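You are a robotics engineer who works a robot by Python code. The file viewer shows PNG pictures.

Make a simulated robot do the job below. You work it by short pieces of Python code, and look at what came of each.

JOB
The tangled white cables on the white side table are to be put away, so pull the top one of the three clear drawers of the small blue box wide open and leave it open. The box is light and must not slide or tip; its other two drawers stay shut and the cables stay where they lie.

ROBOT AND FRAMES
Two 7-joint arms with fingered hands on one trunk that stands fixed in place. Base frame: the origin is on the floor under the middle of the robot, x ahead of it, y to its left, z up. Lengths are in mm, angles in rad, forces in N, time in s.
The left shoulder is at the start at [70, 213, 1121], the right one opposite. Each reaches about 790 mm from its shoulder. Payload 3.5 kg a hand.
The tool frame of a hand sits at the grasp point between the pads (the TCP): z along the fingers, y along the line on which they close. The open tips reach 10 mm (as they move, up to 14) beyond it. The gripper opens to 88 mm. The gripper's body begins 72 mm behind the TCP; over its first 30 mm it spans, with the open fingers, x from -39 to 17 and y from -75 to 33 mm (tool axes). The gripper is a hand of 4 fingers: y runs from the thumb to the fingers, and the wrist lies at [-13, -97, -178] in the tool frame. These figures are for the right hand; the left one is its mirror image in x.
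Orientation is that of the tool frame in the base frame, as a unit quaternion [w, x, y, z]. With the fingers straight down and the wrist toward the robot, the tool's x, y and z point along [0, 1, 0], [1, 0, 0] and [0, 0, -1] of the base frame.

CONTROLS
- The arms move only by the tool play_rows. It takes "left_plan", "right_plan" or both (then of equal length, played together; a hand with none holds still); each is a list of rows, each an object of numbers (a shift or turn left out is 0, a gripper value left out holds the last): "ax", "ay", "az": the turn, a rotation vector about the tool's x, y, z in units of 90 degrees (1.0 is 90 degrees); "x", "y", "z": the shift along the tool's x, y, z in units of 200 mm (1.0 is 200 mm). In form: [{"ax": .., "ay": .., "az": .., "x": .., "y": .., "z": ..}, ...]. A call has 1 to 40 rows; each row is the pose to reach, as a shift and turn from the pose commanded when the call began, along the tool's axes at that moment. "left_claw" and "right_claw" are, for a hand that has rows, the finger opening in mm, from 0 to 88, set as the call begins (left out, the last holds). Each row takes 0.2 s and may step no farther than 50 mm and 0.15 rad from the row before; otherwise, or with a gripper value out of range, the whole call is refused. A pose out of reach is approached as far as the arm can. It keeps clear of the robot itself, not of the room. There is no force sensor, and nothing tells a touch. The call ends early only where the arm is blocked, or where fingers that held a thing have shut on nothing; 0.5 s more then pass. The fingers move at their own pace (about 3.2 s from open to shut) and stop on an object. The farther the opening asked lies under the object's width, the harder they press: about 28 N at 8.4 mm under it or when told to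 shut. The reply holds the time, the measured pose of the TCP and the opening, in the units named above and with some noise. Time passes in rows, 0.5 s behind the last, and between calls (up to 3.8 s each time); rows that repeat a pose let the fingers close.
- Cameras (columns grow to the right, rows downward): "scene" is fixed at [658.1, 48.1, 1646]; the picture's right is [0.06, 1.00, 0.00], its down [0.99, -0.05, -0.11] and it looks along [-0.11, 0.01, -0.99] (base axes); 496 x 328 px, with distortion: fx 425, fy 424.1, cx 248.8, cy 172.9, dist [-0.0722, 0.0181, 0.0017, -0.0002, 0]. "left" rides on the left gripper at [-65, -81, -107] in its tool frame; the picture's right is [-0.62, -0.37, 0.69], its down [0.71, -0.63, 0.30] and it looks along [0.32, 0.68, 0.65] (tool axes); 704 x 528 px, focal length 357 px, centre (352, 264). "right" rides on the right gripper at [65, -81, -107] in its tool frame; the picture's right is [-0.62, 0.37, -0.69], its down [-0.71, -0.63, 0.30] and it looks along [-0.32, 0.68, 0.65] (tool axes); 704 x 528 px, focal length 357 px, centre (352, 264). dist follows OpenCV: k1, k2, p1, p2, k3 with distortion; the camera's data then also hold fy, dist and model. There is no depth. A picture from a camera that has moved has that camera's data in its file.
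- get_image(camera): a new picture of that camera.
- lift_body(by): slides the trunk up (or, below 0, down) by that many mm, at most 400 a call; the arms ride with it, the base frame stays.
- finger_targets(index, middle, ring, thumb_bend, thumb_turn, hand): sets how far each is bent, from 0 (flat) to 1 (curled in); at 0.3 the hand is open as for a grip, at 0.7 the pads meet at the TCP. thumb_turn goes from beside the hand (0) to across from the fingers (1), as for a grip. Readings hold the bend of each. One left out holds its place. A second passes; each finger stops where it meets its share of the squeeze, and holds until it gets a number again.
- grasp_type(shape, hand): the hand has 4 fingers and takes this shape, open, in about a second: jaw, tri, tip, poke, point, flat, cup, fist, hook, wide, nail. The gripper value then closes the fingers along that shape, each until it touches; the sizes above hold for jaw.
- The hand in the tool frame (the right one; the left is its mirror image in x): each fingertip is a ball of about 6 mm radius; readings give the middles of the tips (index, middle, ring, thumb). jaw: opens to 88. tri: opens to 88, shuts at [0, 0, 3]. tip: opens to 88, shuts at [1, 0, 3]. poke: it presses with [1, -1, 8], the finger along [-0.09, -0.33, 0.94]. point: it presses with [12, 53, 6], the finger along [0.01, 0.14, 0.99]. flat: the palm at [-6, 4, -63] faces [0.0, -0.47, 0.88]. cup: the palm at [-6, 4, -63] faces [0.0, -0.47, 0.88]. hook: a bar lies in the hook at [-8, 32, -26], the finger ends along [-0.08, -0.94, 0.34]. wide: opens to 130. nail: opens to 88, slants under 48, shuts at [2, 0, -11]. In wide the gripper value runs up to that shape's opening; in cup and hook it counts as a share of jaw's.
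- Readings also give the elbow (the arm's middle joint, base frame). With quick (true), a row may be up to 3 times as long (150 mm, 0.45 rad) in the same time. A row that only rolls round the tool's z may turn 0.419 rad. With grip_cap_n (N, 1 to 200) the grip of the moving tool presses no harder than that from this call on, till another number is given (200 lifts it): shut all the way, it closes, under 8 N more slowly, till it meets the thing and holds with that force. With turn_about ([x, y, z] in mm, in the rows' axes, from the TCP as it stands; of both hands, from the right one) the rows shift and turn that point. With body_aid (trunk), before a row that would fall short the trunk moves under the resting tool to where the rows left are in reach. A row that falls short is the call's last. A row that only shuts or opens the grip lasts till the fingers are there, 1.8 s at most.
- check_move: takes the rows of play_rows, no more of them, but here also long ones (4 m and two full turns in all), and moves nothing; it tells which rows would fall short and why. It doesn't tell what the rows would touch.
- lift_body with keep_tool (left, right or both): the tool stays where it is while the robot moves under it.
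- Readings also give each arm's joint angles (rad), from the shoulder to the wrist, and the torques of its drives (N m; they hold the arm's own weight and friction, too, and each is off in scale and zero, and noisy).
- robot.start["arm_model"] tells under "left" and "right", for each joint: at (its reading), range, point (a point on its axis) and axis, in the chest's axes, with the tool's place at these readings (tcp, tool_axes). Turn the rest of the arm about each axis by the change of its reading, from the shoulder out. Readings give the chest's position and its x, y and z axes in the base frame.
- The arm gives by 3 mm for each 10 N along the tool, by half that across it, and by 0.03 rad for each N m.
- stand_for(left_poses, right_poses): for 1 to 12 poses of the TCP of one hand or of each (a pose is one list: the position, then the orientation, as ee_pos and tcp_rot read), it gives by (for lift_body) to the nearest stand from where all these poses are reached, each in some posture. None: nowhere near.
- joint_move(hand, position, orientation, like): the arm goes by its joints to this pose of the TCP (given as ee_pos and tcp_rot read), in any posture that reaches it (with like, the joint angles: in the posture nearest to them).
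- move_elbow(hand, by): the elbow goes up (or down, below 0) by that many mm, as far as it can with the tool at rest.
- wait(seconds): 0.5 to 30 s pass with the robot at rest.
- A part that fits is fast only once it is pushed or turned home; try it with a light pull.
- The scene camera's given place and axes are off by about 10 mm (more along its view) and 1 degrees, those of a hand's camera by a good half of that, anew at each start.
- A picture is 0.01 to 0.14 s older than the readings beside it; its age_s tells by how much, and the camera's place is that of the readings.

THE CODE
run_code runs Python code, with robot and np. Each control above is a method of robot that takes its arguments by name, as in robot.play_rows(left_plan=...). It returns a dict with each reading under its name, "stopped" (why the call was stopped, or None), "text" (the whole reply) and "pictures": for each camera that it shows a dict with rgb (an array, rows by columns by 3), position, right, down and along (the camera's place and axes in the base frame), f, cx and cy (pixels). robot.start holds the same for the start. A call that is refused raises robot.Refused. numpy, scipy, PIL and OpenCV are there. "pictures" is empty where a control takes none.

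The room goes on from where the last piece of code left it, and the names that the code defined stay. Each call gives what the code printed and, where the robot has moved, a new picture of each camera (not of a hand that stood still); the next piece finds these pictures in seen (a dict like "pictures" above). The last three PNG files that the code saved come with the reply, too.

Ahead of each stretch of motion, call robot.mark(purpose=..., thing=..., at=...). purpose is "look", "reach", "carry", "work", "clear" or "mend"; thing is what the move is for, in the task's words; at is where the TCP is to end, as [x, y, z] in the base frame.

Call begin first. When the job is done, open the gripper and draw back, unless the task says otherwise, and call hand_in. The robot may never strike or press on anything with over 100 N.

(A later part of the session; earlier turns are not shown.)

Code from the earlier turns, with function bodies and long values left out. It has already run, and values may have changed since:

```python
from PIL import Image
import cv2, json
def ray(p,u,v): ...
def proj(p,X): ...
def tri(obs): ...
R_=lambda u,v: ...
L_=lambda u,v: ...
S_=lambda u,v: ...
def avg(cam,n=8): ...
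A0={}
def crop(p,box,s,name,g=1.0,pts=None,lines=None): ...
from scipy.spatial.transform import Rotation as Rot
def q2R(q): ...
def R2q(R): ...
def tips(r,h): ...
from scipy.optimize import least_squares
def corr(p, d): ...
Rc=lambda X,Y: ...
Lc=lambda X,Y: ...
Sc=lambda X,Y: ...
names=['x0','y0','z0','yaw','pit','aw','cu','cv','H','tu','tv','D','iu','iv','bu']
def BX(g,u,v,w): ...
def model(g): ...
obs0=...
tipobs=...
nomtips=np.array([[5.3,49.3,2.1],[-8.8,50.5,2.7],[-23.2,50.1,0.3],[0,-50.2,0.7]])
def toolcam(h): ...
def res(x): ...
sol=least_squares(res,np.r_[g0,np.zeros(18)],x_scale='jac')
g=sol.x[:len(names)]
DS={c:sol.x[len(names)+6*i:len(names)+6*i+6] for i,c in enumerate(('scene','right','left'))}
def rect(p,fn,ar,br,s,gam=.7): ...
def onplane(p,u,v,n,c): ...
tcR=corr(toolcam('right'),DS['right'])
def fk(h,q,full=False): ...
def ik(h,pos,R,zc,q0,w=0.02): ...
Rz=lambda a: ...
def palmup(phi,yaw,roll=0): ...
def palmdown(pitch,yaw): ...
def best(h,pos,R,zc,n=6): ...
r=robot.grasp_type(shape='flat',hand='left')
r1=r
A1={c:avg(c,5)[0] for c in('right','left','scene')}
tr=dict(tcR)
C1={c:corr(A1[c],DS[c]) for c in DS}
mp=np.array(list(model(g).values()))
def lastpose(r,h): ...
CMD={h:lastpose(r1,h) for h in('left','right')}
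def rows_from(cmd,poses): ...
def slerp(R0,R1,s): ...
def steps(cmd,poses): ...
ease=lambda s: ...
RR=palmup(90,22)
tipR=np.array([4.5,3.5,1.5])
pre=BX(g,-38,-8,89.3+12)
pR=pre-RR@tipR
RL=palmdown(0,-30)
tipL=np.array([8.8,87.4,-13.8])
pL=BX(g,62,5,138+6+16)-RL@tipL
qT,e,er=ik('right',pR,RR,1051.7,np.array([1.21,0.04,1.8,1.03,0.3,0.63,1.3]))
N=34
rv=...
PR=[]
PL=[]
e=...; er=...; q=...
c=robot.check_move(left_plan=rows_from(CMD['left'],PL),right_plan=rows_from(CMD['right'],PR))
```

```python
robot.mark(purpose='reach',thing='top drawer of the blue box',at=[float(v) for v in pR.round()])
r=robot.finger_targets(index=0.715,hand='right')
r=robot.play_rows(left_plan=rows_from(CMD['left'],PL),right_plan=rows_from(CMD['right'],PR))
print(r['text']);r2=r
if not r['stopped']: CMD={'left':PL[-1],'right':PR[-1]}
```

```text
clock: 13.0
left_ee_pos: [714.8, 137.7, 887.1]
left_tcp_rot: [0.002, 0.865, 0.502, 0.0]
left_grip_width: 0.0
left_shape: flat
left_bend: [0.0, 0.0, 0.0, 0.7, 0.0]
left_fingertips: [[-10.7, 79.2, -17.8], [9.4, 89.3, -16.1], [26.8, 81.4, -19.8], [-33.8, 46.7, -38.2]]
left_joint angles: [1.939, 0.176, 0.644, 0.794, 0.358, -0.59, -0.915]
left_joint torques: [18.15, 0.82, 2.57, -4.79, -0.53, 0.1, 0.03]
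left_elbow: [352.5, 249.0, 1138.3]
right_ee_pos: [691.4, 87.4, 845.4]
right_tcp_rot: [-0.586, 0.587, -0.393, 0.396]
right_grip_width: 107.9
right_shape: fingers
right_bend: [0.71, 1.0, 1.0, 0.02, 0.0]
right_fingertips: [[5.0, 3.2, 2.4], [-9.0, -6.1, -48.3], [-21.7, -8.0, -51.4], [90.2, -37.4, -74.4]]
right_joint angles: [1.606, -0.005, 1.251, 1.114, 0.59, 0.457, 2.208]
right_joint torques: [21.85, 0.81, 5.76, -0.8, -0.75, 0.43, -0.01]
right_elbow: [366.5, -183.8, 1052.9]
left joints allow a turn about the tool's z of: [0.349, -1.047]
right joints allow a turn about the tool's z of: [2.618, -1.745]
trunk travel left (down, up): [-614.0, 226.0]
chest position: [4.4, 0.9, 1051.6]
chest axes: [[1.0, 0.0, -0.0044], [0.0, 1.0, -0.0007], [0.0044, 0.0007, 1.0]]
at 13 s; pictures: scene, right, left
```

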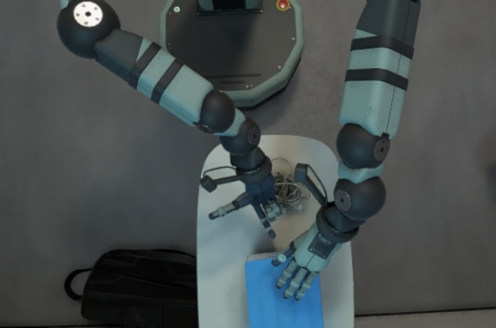

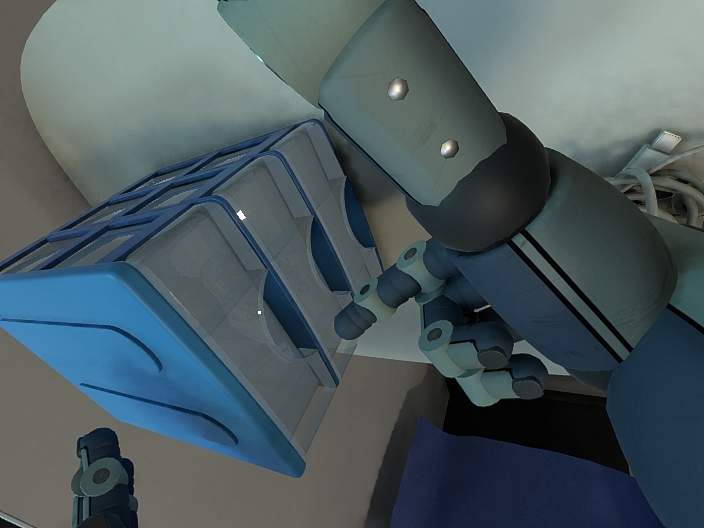

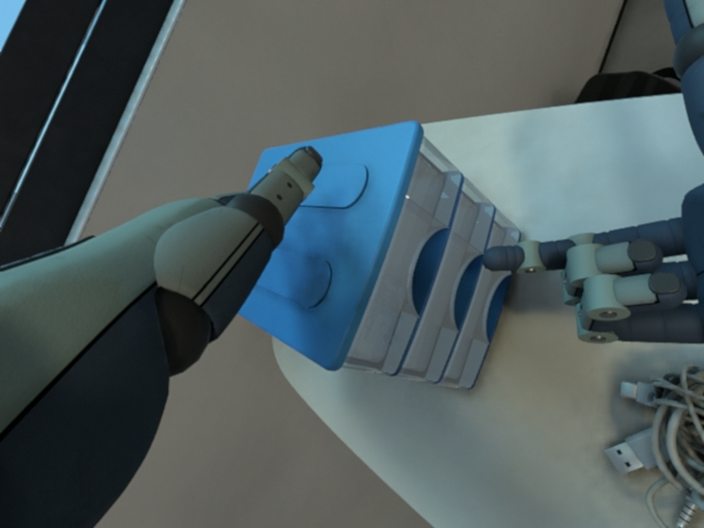

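```python
A2={c:avg(c,5)[0] for c in('right','left','scene')}
C2={c:corr(A2[c],DS[c]) for c in DS}
allp=np.vstack([mp,tips(r2,'right'),tips(r2,'left')])
crop(C2['right'],(190,160,400,410),6,'r.png',.6,pts=allp)
crop(C2['left'],(330,150,560,400),6,'l.png',.7,pts=allp)
ims=[rect(C2[c],lambda a,b:BX(g,0*a-.5,a,b),(70,-70),(150,30),6) for c in('left','right')]
Image.fromarray(np.hstack(ims)).save('front.png')
for c in C2: print(C2[c]['position'])
```

```text
[ 661.20942423   46.22804897 1642.53109691]
[627.90407391  -5.70940367 921.39949252]
[612.24820004 120.76822624 991.64955041]
at 13 s; pictures: r.png, l.png, front.png
```

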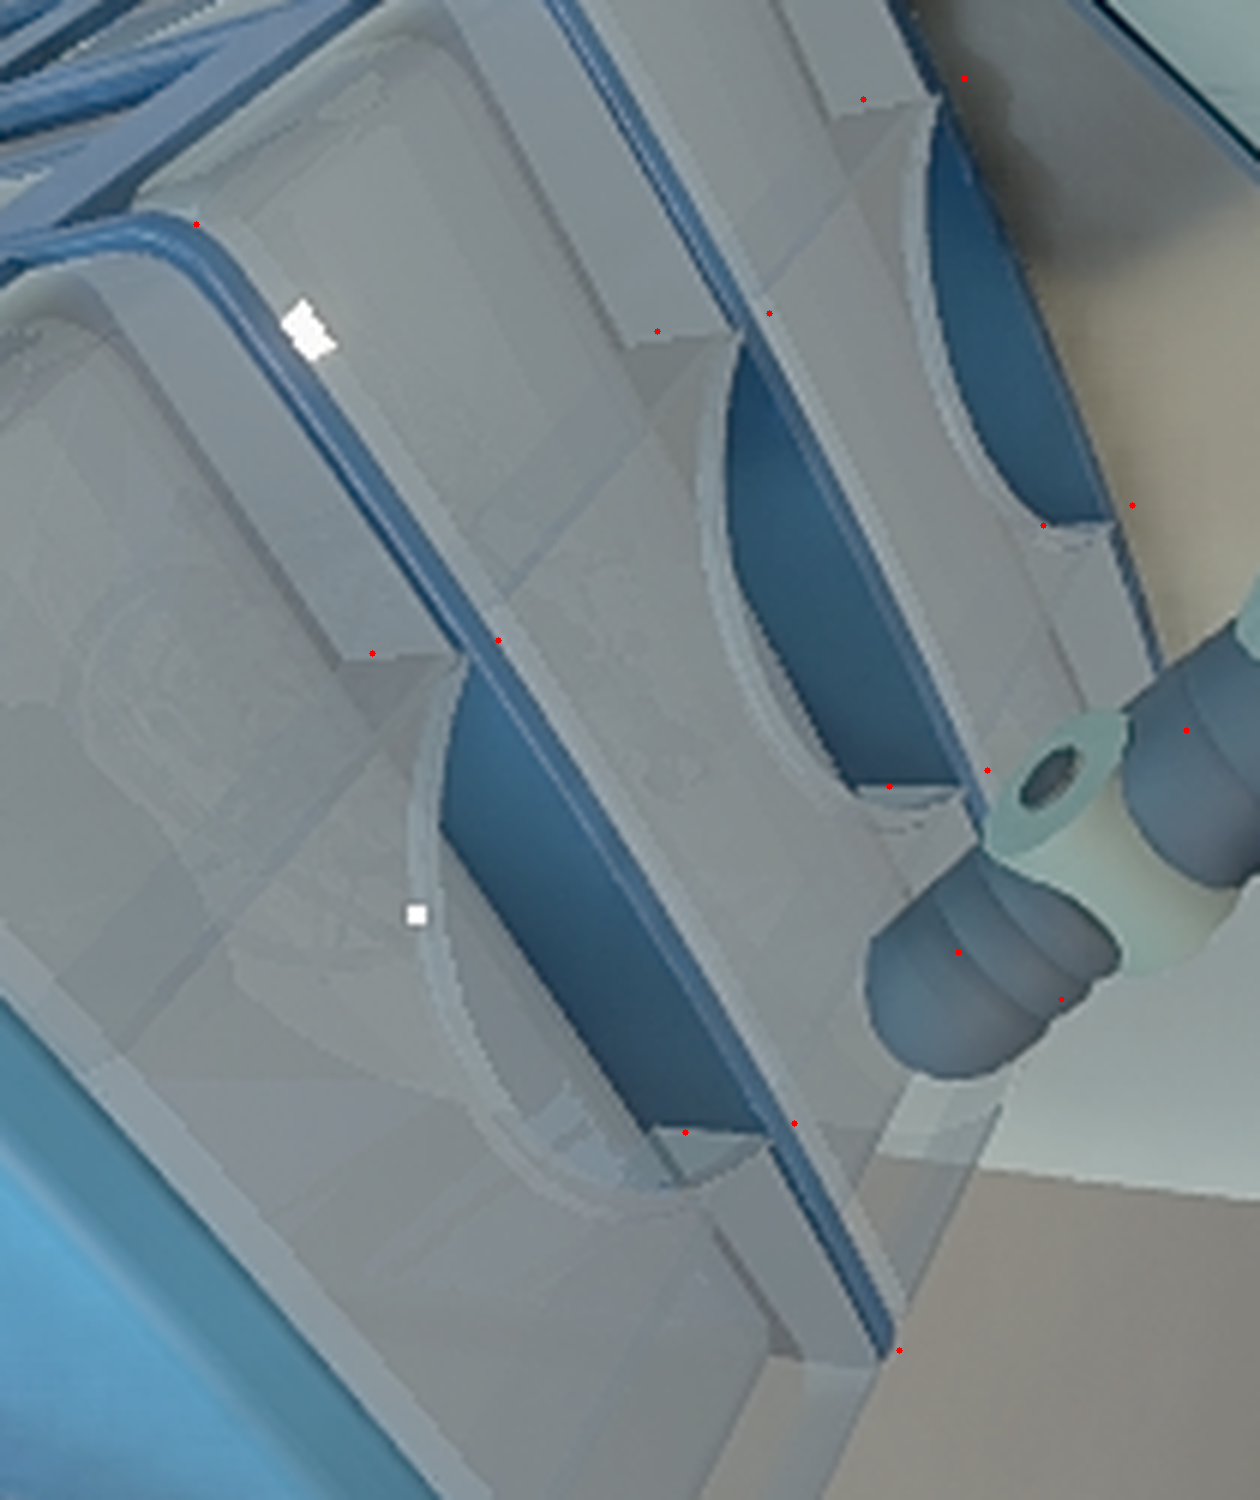

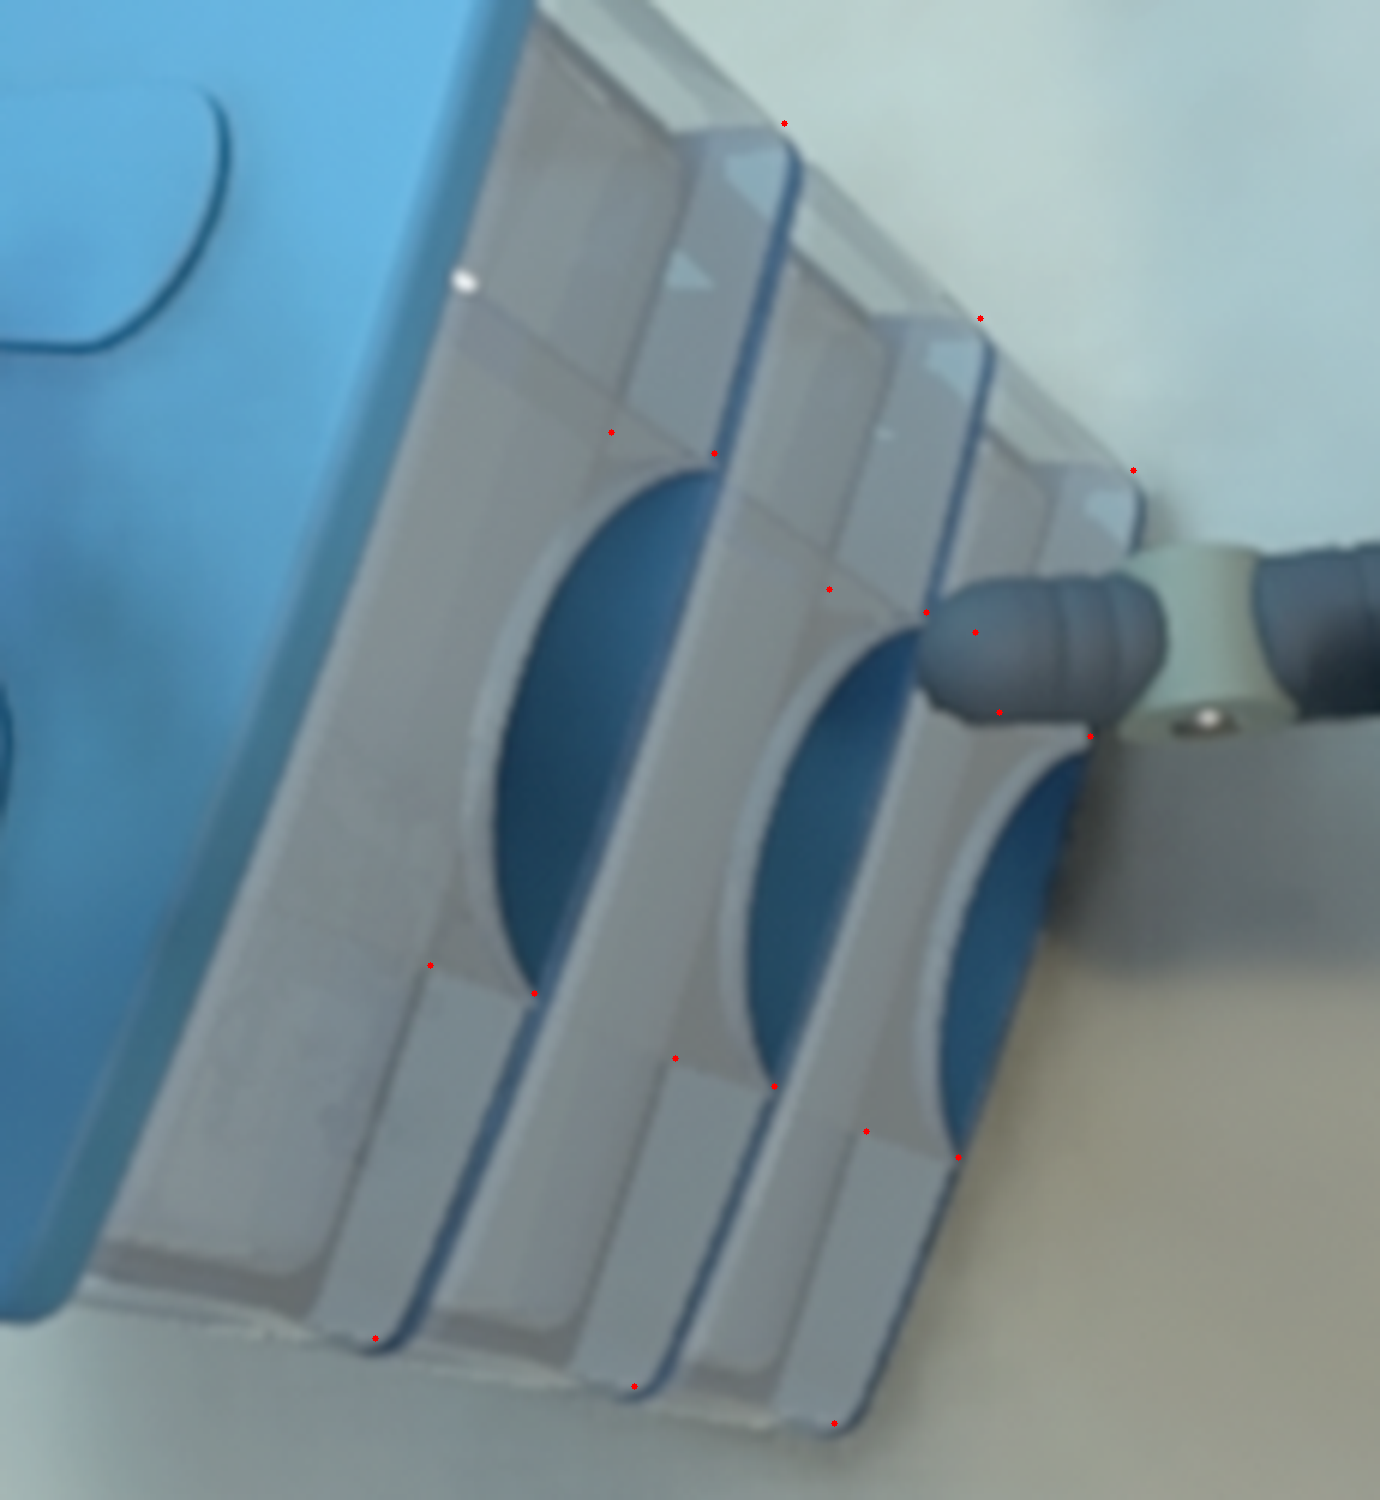

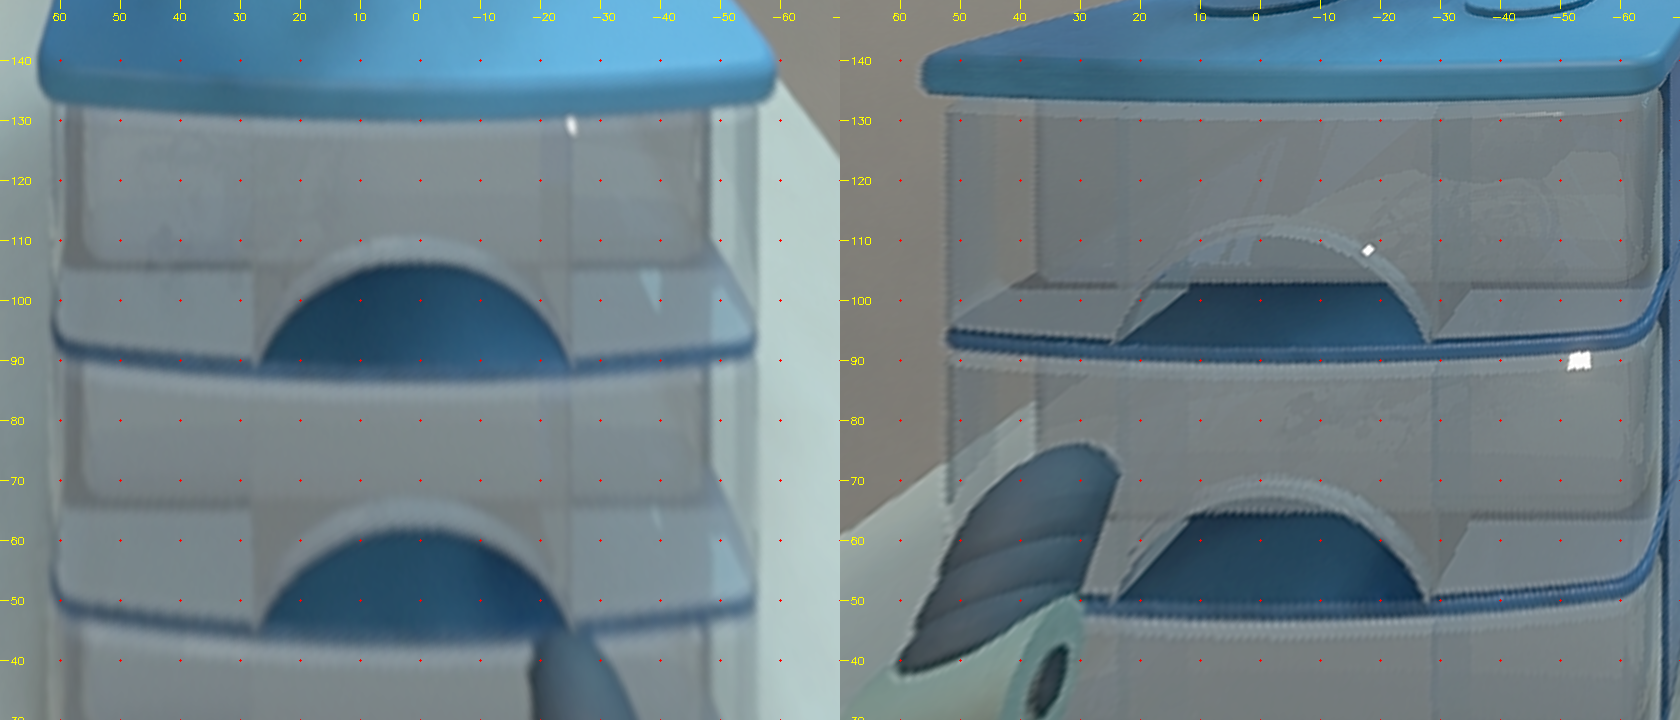

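```python
R2c=lambda X,Y:(190+X/6-.5,160+Y/6-.5)
L2c=lambda X,Y:(330+X/6-.5,150+Y/6-.5)
views={'0s':('scene',A0['scene']),'0r':('right',A0['right']),'0l':('left',A0['left']),'2r':('right',A2['right']),'2l':('left',A2['left'])}
OBS=[('0'+c[0],k,uv,s) for c,k,uv,s in obs0]
for k,xy in dict(a1R=(466,655),a1L=(771,1138),a2R=(742,332),a2L=(962,790),a3R=(940,97),a3L=(1114,524),i1R=(345,660),i2R=(630,347),i3R=(837,118),i1L=(652,1132),i2L=(856,790)).items(): OBS.append(('2r',k,R2c(*xy),.6))
for k,xy in dict(a1R=(714,468),a1L=(534,1003),a2R=(922,625),a2L=(773,1094),a3R=(1089,747),a3L=(957,1164),i1L=(428,972),i2L=(674,1064),i3L=(865,1138)).items(): OBS.append(('2l',k,L2c(*xy),.6))
OBS+=[('2r','tip',R2c(953,990),1),('2l','tip',L2c(997,652),1),('2r','TFL',(303,476),2),('2r','TFR',(113,273),3),('2l','TFR',(416,122),1.5),('2l','TFL',(333,368),1.5),('2l','TBR',(264,149),1.5)]
tip2=CMD['right'][0]*0.5+0.5*np.array(r2['right_ee_pos'])+CMD['right'][1]@np.array([4.8,3.3,2.1])
extra=[('right',[3.7,-3,-3.3],(320+203/6-.5,220+688/6-.5)),('right',[-8.3,-7.5,-47.6],(320+985/6-.5,220+785/6-.5)),('right',[-21,-14.7,-43.8],(320+1025/6-.5,220+1100/6-.5)),('right',[4.8,3.3,2.1],R2c(953,990))]
nv=len(views);ng=len(names)
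def model2(g):
    m=model(g)
    for k in m:
        if k[0]=='i': m[k]=m[k]+[0,0,g[-1]-165-1.5]
    return m
def unpack(x):
    g=x[:ng];ds={c:x[ng+6*i:ng+6*i+6] for i,c in enumerate(('scene','right','left'))}
    dv={k:x[ng+18+6*i:ng+24+6*i] for i,k in enumerate(views)}
    return g,ds,dv,x[-3:]
def res2(x):
    g,ds,dv,tp=unpack(x)
    m=model2(g);m['tip']=tip2+tp;C={k:corr(p,ds[c]+dv[k]) for k,(c,p) in views.items()};out=[]
    for c,k,uv,s in OBS: out+=list((proj(C[c],m[k])[0]-uv)/s)
    for h in('right','left'):
        T=nomtips*([1,1,1] if h=='right' else [-1,1,1])
        e=proj(corr(toolcam(h),ds[h]),T)-tipobs[h]
        out+=list((e/np.array([[2],[2],[2],[8]])).ravel())
        out+=list(ds[h][:3]/[4,4,7])+list(ds[h][3:]/.008)
    for h,X,uv in extra: out+=list((proj(corr(toolcam(h),ds[h]),X)[0]-uv)/2.5)
    out+=list(ds['scene'][:3]/[8,8,14])+list(ds['scene'][3:]/.014)
    for k in dv: out+=list(dv[k][:3]/.8)+list(dv[k][3:]/.002)
    out+=list(tp/.9)+[(g[-1]-165)/.5]
    return np.array(out)
sol2=least_squares(res2,np.r_[sol.x,np.zeros(6*nv+3)],x_scale='jac')
sd=np.sqrt(np.diag(np.linalg.inv(sol2.jac.T@sol2.jac)))
for n,v,s in zip(names,sol2.x,sd):print(n,round(v,3),round(s,3))
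g,DS,DV,tp=unpack(sol2.x);np.set_printoptions(suppress=True,precision=3)
print(DS,DV,tp,sol2.cost);print(sol2.fun.round(1))
tcR=corr(toolcam('right'),DS['right']);tcL=corr(toolcam('left'),DS['left'])
def toB(X):
    return (np.array(X)-g[:3])@Rz(np.degrees(g[3]))
print('tip in box',toB(tip2+tp))
C2={'right':corr(A2['right'],DS['right']+DV['2r']),'left':corr(A2['left'],DS['left']+DV['2l']),'scene':corr(A2['scene'],DS['scene']+DV['0s'])}
C0={c:corr(A0[c],DS[c]+DV['0'+c[0]]) for c in DS}
ims=[rect(C2[c],lambda a,b:BX(g,-1.0+a*a/700,a,b),(45,-45),(145,75),9) for c in('left','right')]
Image.fromarray(np.hstack(ims)).save('front.png')
ims=[rect(p,lambda a,b:BX(g,b,a,0*a+137),(75,-75),(180,-20),3,1) for p in(C2['left'],C2['right'],C0['left'],C0['scene'])]
Image.fromarray(np.hstack(ims)).save('top.png')
ims=[rect(p,lambda a,b:BX(g,b,a,0*a+2*g[4]),(70,-70),(30,-15),10) for p in(C2['left'],C2['right'])]
Image.fromarray(np.vstack(ims)).save('floor.png')
```

```text
x0 735.336 0.774
y0 96.022 0.582
z0 738.06 1.131
yaw 0.05 0.004
pit 44.782 0.257
aw 26.803 0.137
cu 5.262 0.464
cv 61.642 0.346
H 137.058 0.865
tu 3.461 0.663
tv 63.904 0.369
D 170.181 1.619
iu 12.652 0.252
iv 27.006 0.177
bu 165.009 0.263
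{'scene': array([-1.325,  4.027,  2.125, -0.009, -0.005, -0.007]), 'right': array([-4.971,  0.748, 13.536,  0.003, -0.003,  0.004]), 'left': array([-0.388, -0.793,  2.512, -0.004,  0.001, -0.01 ])} {'0s': array([-0.013,  0.04 ,  0.007, -0.   , -0.   , -0.   ]), '0r': array([-0.224,  0.058,  0.173, -0.   , -0.   ,  0.001]), '0l': array([ 0.073,  0.09 ,  0.057, -0.001,  0.   , -0.001]), '2r': array([ 0.371, -0.856, -0.075,  0.002,  0.001, -0.   ]), '2l': array([-0.898, -0.13 , -0.152,  0.   , -0.001,  0.   ])} [-0.123  0.406  0.349] 33.815127520682154
[ 0.  -0.9  0.2 -0.   0.   0.1  0.3  1.6  0.1 -0.4  0.3  0.7 -0.   1.1
 -0.5  1.3 -0.7 -1.1 -0.1 -0.4  0.1 -0.2 -0.7  0.  -0.  -0.  -0.6 -0.2
 -0.1 -1.6 -0.3 -1.6 -0.4 -0.9 -0.4 -0.7  1.4 -0.7  0.9 -0.3  0.1 -0.2
  0.3  0.5  0.4 -0.5 -0.3  0.  -0.4  0.  -0.6  0.  -0.4  0.  -1.2  0.8
  0.8  0.6  0.2  0.5  0.3  0.7 -0.2 -0.4  0.6  0.1  0.2  0.7  0.4 -0.1
  0.4  0.3 -0.9  0.3  0.1 -0.3  0.7 -1.  -0.   0.2 -0.6 -0.5 -0.3  0.5
 -0.2 -0.1 -0.1 -0.   0.5 -0.3  1.2 -0.  -0.2 -0.2  0.   0.3  0.6 -0.2
 -0.   0.4 -0.2 -0.3  0.1  0.5  0.9 -0.1 -0.2 -0.2 -0.8 -0.9  0.  -0.3
 -0.1 -0.1 -1.6  0.6  0.2  0.4  0.5  0.  -2.2  0.4  0.1  1.  -0.3  0.8
  0.1 -0.4 -0.9  1.1  0.3  0.1 -1.2  0.2  1.9  0.4 -0.3  0.6  0.4  0.
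  0.  -0.6  1.   0.6 -0.4 -0.1 -0.1 -0.2  0.4 -0.4  0.1 -1.2 -0.1  1.2
  0.2 -0.4  0.5 -1.  -0.3  0.2 -0.2  0.5  0.2 -0.6 -0.4 -0.5 -0.   0.1
  0.  -0.1 -0.1 -0.1 -0.3  0.1  0.2 -0.1 -0.   0.3  0.1  0.1  0.1 -0.3
  0.  -0.3  0.5 -1.1 -0.1  0.8  0.3 -0.1 -1.1 -0.2 -0.2  0.2 -0.5  0.
 -0.1  0.5  0.4  0. ]
tip in box [-40.574  -9.193 104.058]
at 13 s; pictures: front.png, top.png, floor.png
```

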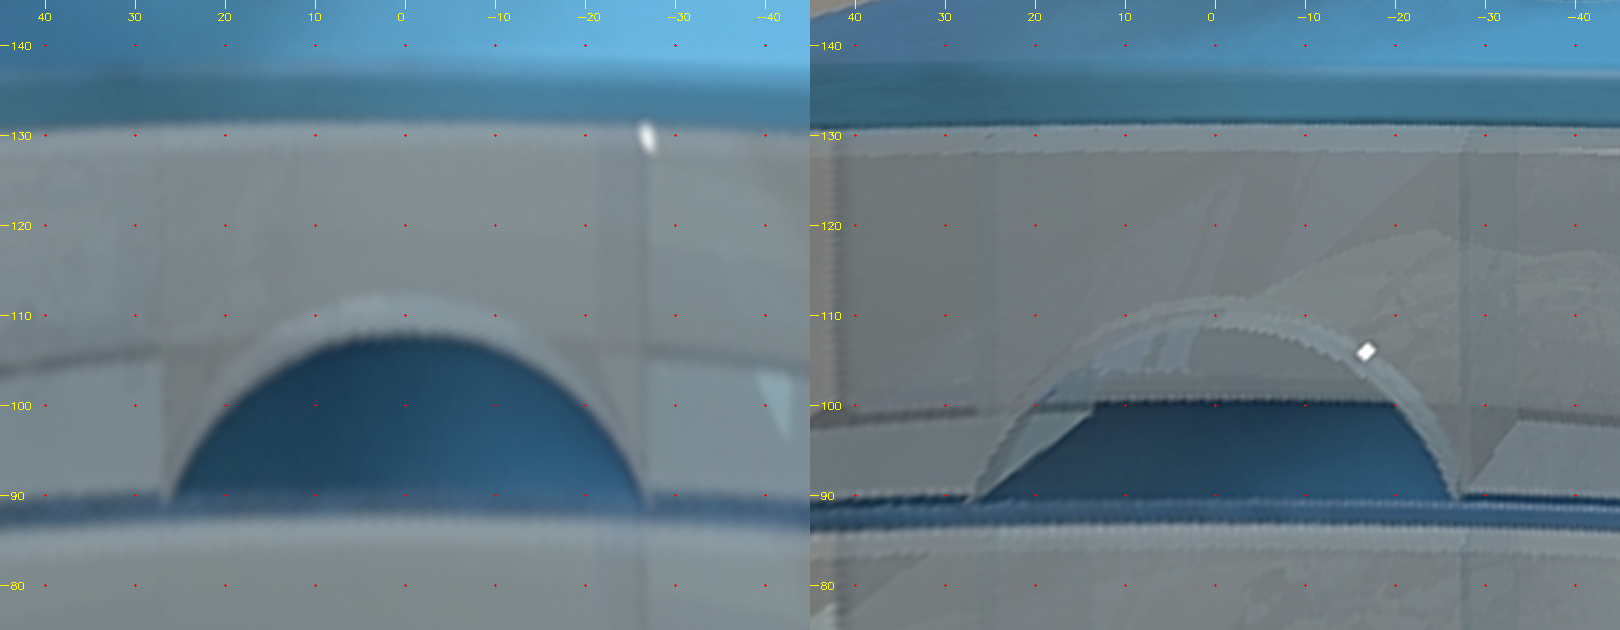

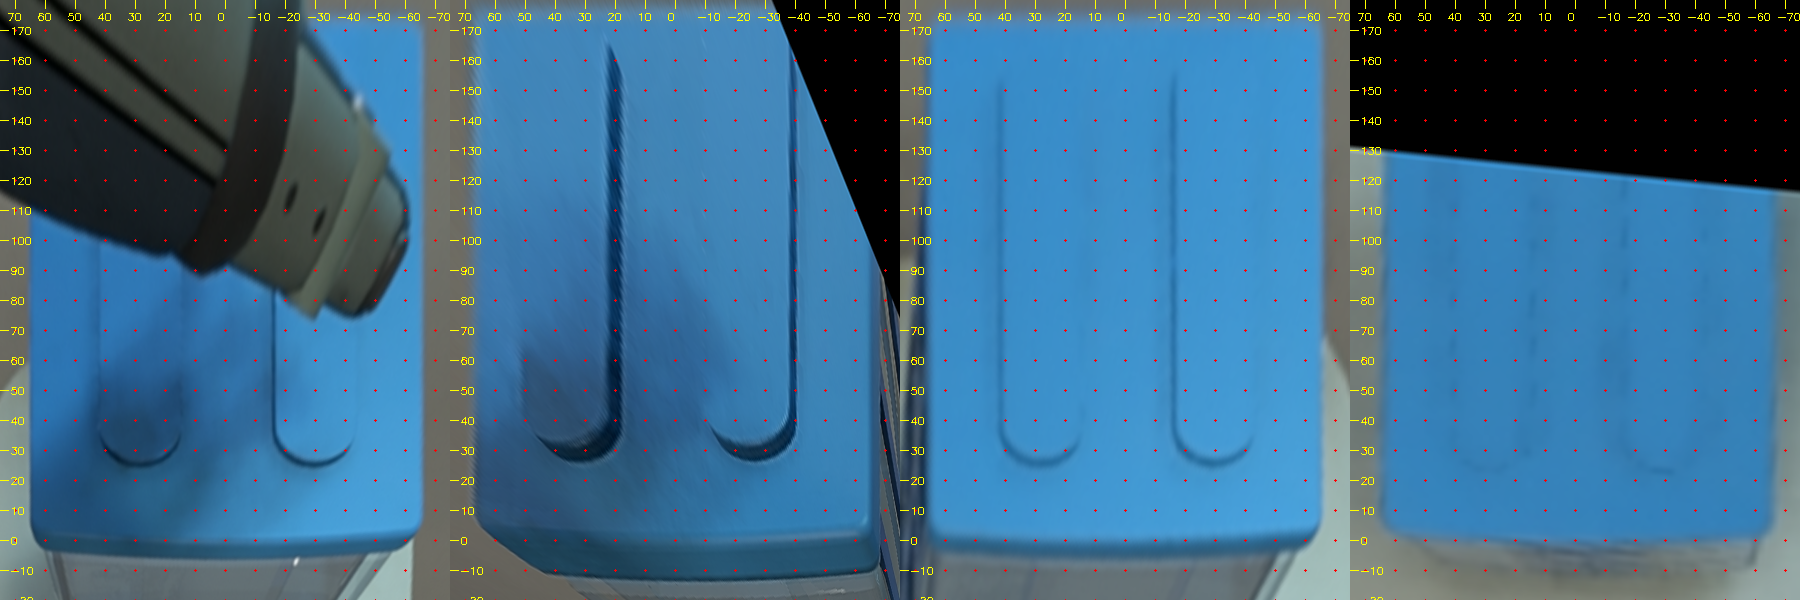

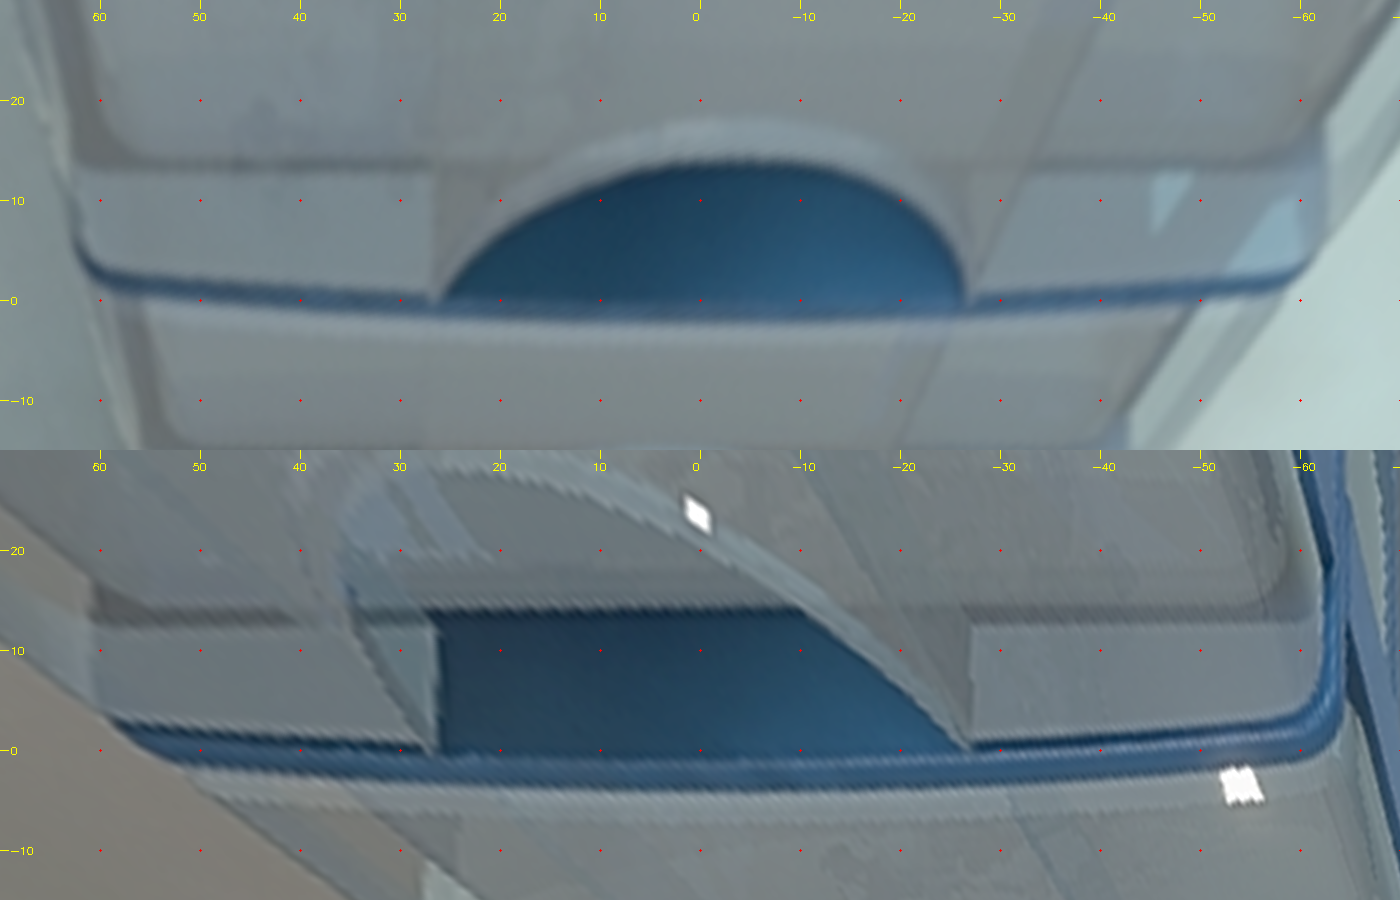

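```python
Xd,e=tri([(C2['right'],*R2c(1120,842)),(C2['left'],*L2c(1205,640))]);Xt,e2=tri([(C2['right'],*R2c(953,990)),(C2['left'],*L2c(997,652))])
d=Xt-Xd;print('DIP',toB(Xd),e,'tip',toB(Xt),'slope',np.degrees(np.arcsin(d[2]/np.linalg.norm(d))),np.linalg.norm(d))
# tip as it stands, in the commanded tool frame
tipC=CMD['right'][1].T@(tip2+tp-CMD['right'][0]);print(tipC)
def Rpose(u,v,w,phi,yaw=22):
    R=palmup(phi,yaw);return BX(g,u,v,w)-R@tipC,R
t0=toB(tip2+tp);t1=np.array([-12,-1.5,99.5])
N=9;PL=[];PR=[]
for i in range(1,N+1):
    s=ease(i/N);sl=1-(1-s)**1.3
    PR.append(Rpose(*(t0+(t1-t0)*s),90))
    PL.append((CMD['left'][0]+np.array([0,3*min(1,2*s),-25*sl]),CMD['left'][1]))
robot.mark(purpose='reach',thing='lid of the blue box (to steady it) and the top drawer\'s finger recess',at=[float(v) for v in PR[-1][0].round()])
def play(PL=None,PR=None,**k):
    a={}
    if PL: a['left_plan']=rows_from(CMD['left'],PL)
    if PR: a['right_plan']=rows_from(CMD['right'],PR)
    r=robot.play_rows(**a,**k);print(r['text'])
    if not r['stopped']:
        if PL: CMD['left']=PL[-1]
        if PR: CMD['right']=PR[-1]
    for h in CMD:
        p,R=lastpose(r,h);print(h,'dev',(p-CMD[h][0]).round(1),Rot.from_matrix(R@CMD[h][1].T).as_rotvec().round(3))
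    return r
r3=play(PL,PR)
```

```text
DIP [-51.652 -14.519  96.393] [array([ 0.5, -0.1]), array([-0.4, -0.2])] tip [-40.626  -9.157 104.139] slope 32.280360684535786 14.502585047371028
[4.925 2.619 1.652]
clock: 15.4
left_ee_pos: [713.5, 141.8, 861.9]
left_tcp_rot: [0.006, 0.865, 0.501, 0.002]
left_grip_width: 0.0
left_shape: flat
left_bend: [0.01, 0.0, 0.0, 0.7, 0.0]
left_fingertips: [[-8.6, 78.3, -18.0], [8.5, 91.4, -17.8], [26.8, 81.4, -19.8], [-33.8, 46.7, -38.2]]
left_joint angles: [1.899, 0.194, 0.644, 0.815, 0.325, -0.539, -0.918]
left_joint torques: [16.14, -0.48, 2.72, -3.61, -0.42, -0.11, -0.03]
left_elbow: [355.5, 252.0, 1121.9]
right_ee_pos: [719.1, 97.6, 841.6]
right_tcp_rot: [-0.586, 0.587, -0.393, 0.396]
right_grip_width: 107.9
right_shape: fingers
right_bend: [0.71, 1.0, 1.0, 0.02, 0.0]
right_fingertips: [[5.0, 3.2, 2.4], [-9.0, -6.1, -48.3], [-21.7, -8.0, -51.4], [90.2, -37.4, -74.4]]
right_joint angles: [1.566, -0.117, 1.236, 0.852, 0.546, 0.332, 2.129]
right_joint torques: [22.35, 0.08, 4.99, -0.95, -0.8, 0.43, 0.0]
right_elbow: [358.9, -150.0, 1040.2]
left joints allow a turn about the tool's z of: [0.349, -1.047]
right joints allow a turn about the tool's z of: [1.92, -1.047]
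trunk travel left (down, up): [-614.0, 226.0]
chest position: [4.1, 1.1, 1051.6]
chest axes: [[1.0, 0.0, -0.004], [0.0, 1.0, -0.0008], [0.004, 0.0008, 1.0]]
left dev [-0.7  0.   0.8] [-0.008 -0.009  0.003]
right dev [-0.9 -0.3  1.4] [-0.004 -0.003  0.003]
at 15 s; pictures: scene, right, left
```

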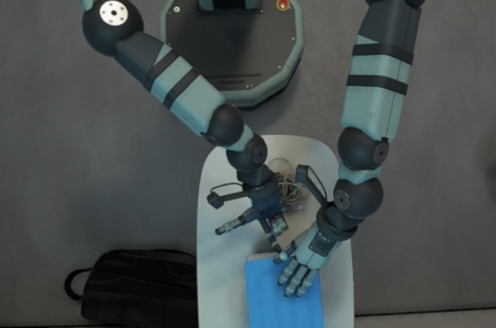

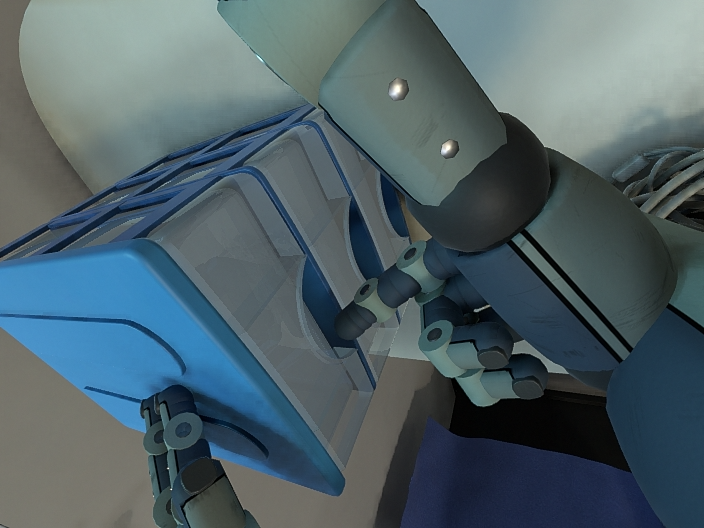

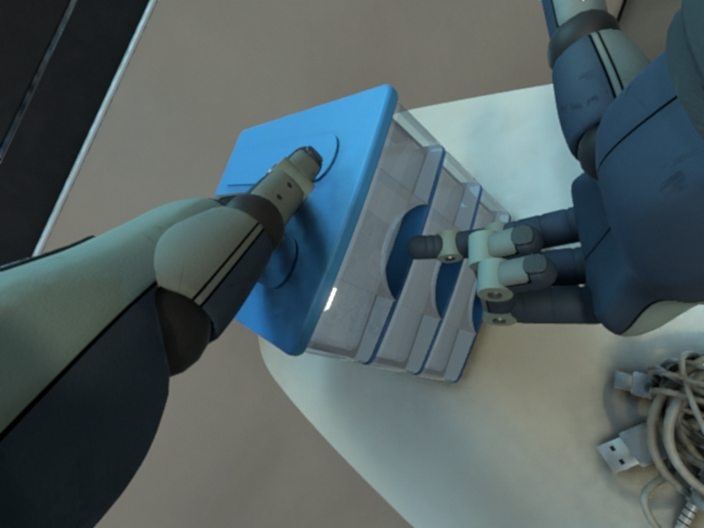

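```python
A3={c:avg(c,4)[0] for c in('right','left','scene')}
C3={c:corr(A3[c],DS[c]) for c in DS}
mp=np.array([v for k,v in model2(g).items() if k[0] in 'aiT'])
allp=np.vstack([mp,CMD['right'][0]+CMD['right'][1]@tipC,tips(r3,'left')])
crop(C3['right'],(120,220,400,460),5,'r.png',.6,pts=allp)
crop(C3['left'],(340,170,520,330),8,'l.png',.7,pts=allp)
def shift(a,b,box):
    x0,y0,x1,y1=box
    f=lambda p:(p['rgb'][y0:y1,x0:x1,0]).astype(np.float32)
    W=np.eye(2,3,dtype=np.float32)
    cc,W=cv2.findTransformECC(f(a),f(b),W,cv2.MOTION_TRANSLATION,(3,100,1e-6),None,1);return round(cc,3),W[:,2]
print('box corner px shift',shift(A0['scene'],A3['scene'],(236,252,262,285)))
```

```text
box corner px shift (0.968, array([-0.034,  0.678], dtype=float32))
at 15 s; pictures: r.png, l.png
```

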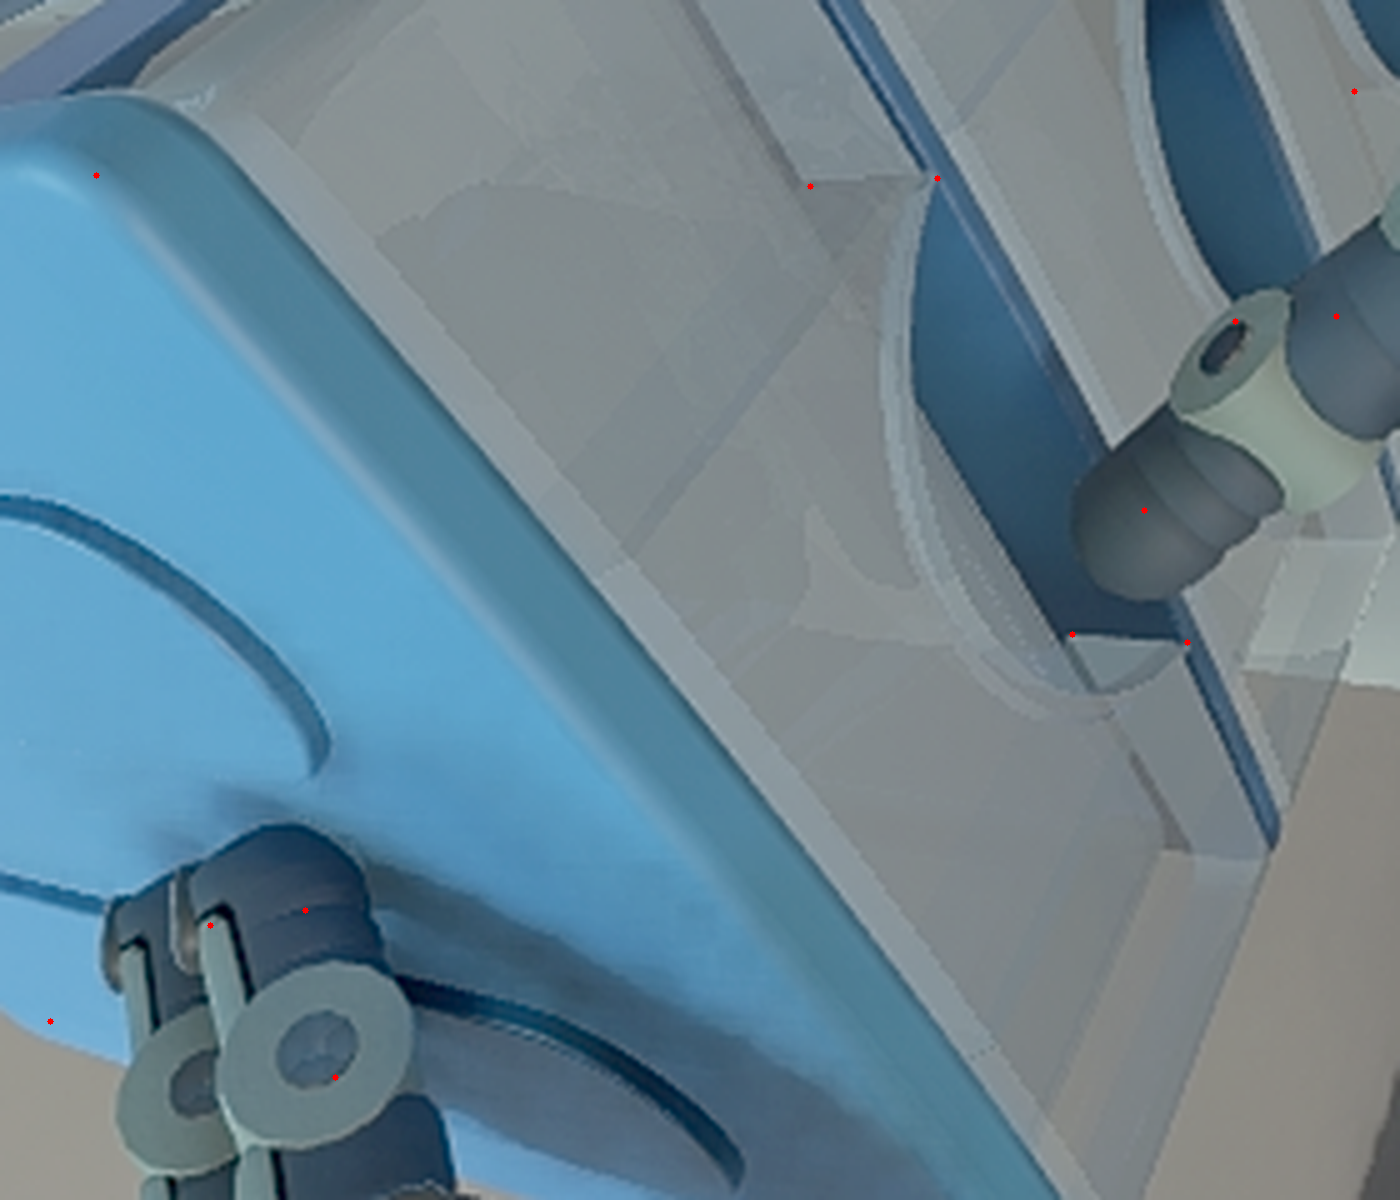

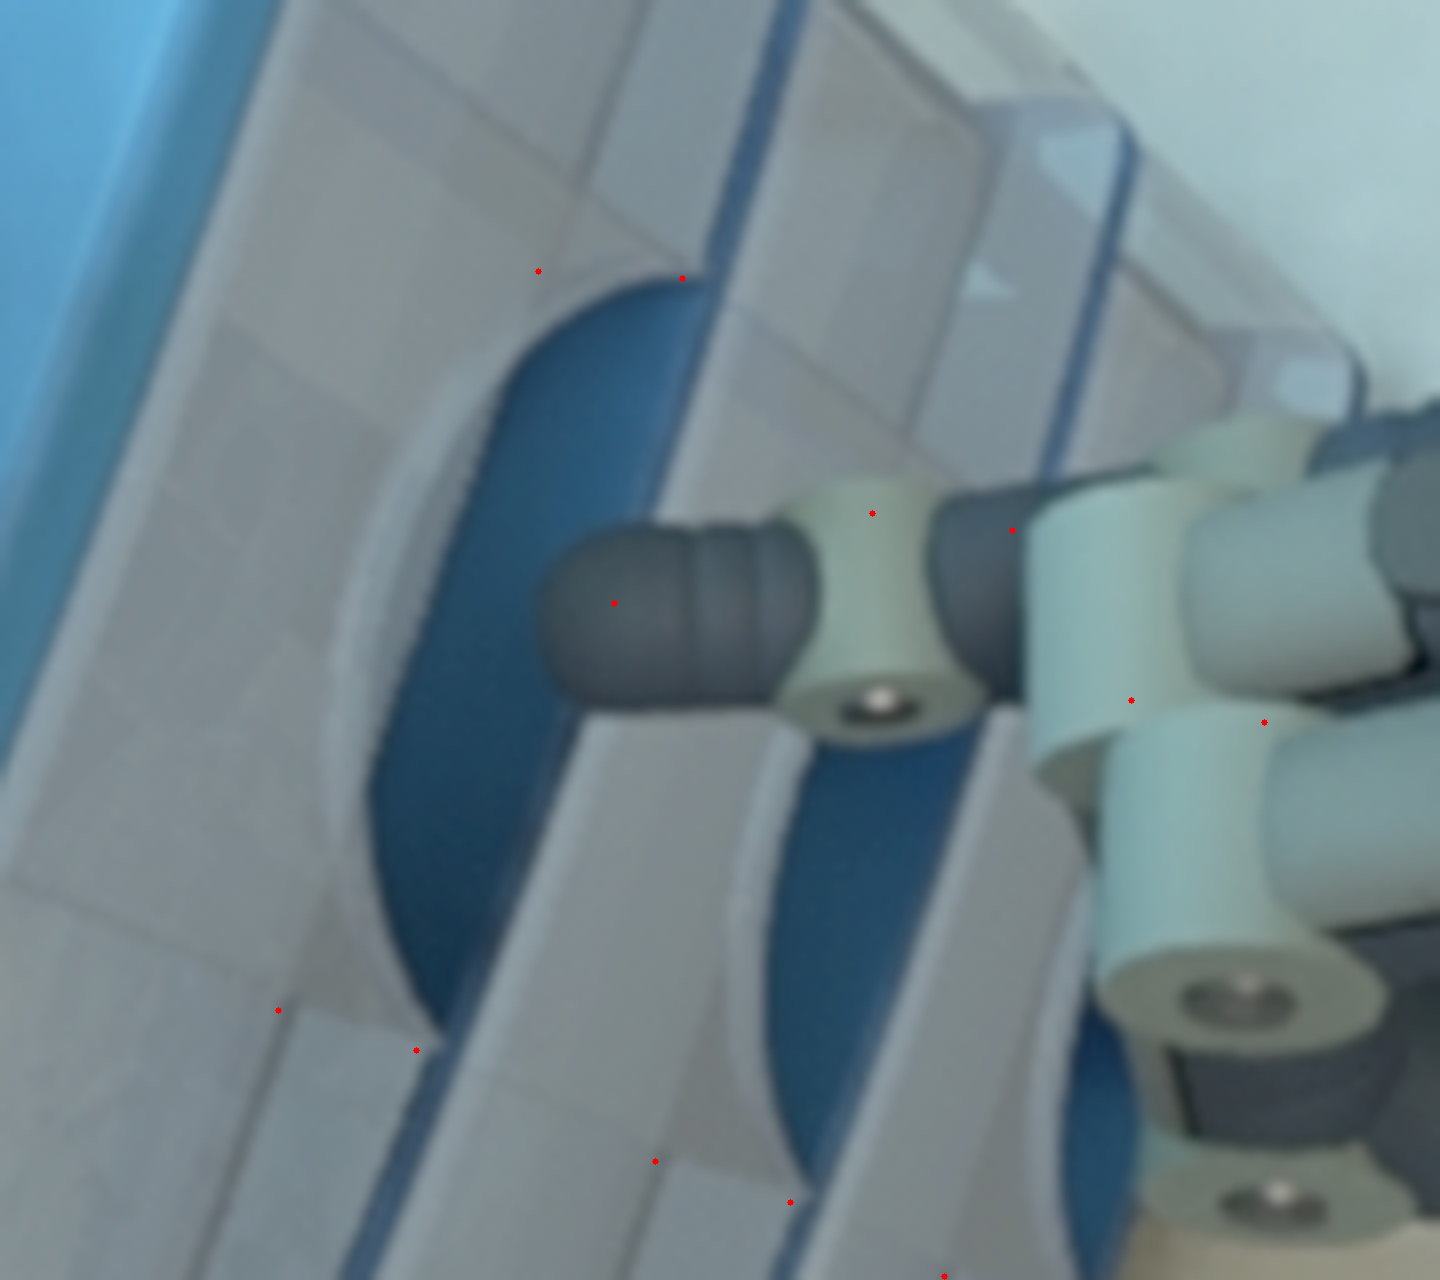

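```python
def pnp(p,obs):
    m=model2(g)
    def f(d):
        q=corr(p,d);return np.r_[np.concatenate([(proj(q,m[k])[0]-uv)/.5 for k,uv in obs.items()]),d[:3]/2,d[3:]/.01]
    s=least_squares(f,np.zeros(6));print(s.x,s.fun.round(1));return corr(p,s.x)
R3c=lambda X,Y:(120+X/5-.5,220+Y/5-.5)
L3c=lambda X,Y:(340+X/8-.5,170+Y/8-.5)
cr=pnp(C3['right'],{k:R3c(*v) for k,v in dict(a1R=(931,175),a1L=(1183,643),i1R=(803,181),i1L=(1067,637)).items()})
cl=pnp(C3['left'],{k:L3c(*v) for k,v in dict(a1R=(704,275),a1L=(442,1043),i1L=(300,1003),a2L=(813,1193),i2L=(676,1152)).items()})
X,e=tri([(cr,*R2c(953,990)),(cl,*L3c(632,618))]);print(toB(X),e,toB(CMD['right'][0]+CMD['right'][1]@tipC))
print('ball radius',93/8/357*((X-cl['position'])@cl['along']))
ims=[rect(p,lambda a,b:BX(g,-1.0+a*a/700,a,b),(45,-45),(145,75),9) for p in(cl,cr)]
Image.fromarray(np.hstack(ims)).save('front.png')
```

```text
[ 0.185  0.403  1.33   0.002  0.001 -0.002] [ 0.1 -0.4 -0.2  0.2 -0.   0.7  0.2 -0.5  0.1  0.2  0.7  0.2  0.1 -0.2]
[-0.998 -0.09  -0.901 -0.002 -0.003  0.002] [ 0.  -0.4 -0.5  0.   0.7  0.1 -0.3  0.2  0.1  0.2 -0.5 -0.  -0.5 -0.2
 -0.3  0.2]
[-12.082  -0.199  99.669] [array([ 0.3, -0.1]), array([-0.2, -0.1])] [-12.   -1.5  99.5]
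ball radius 5.539450001541388
at 15 s; pictures: front.png
```

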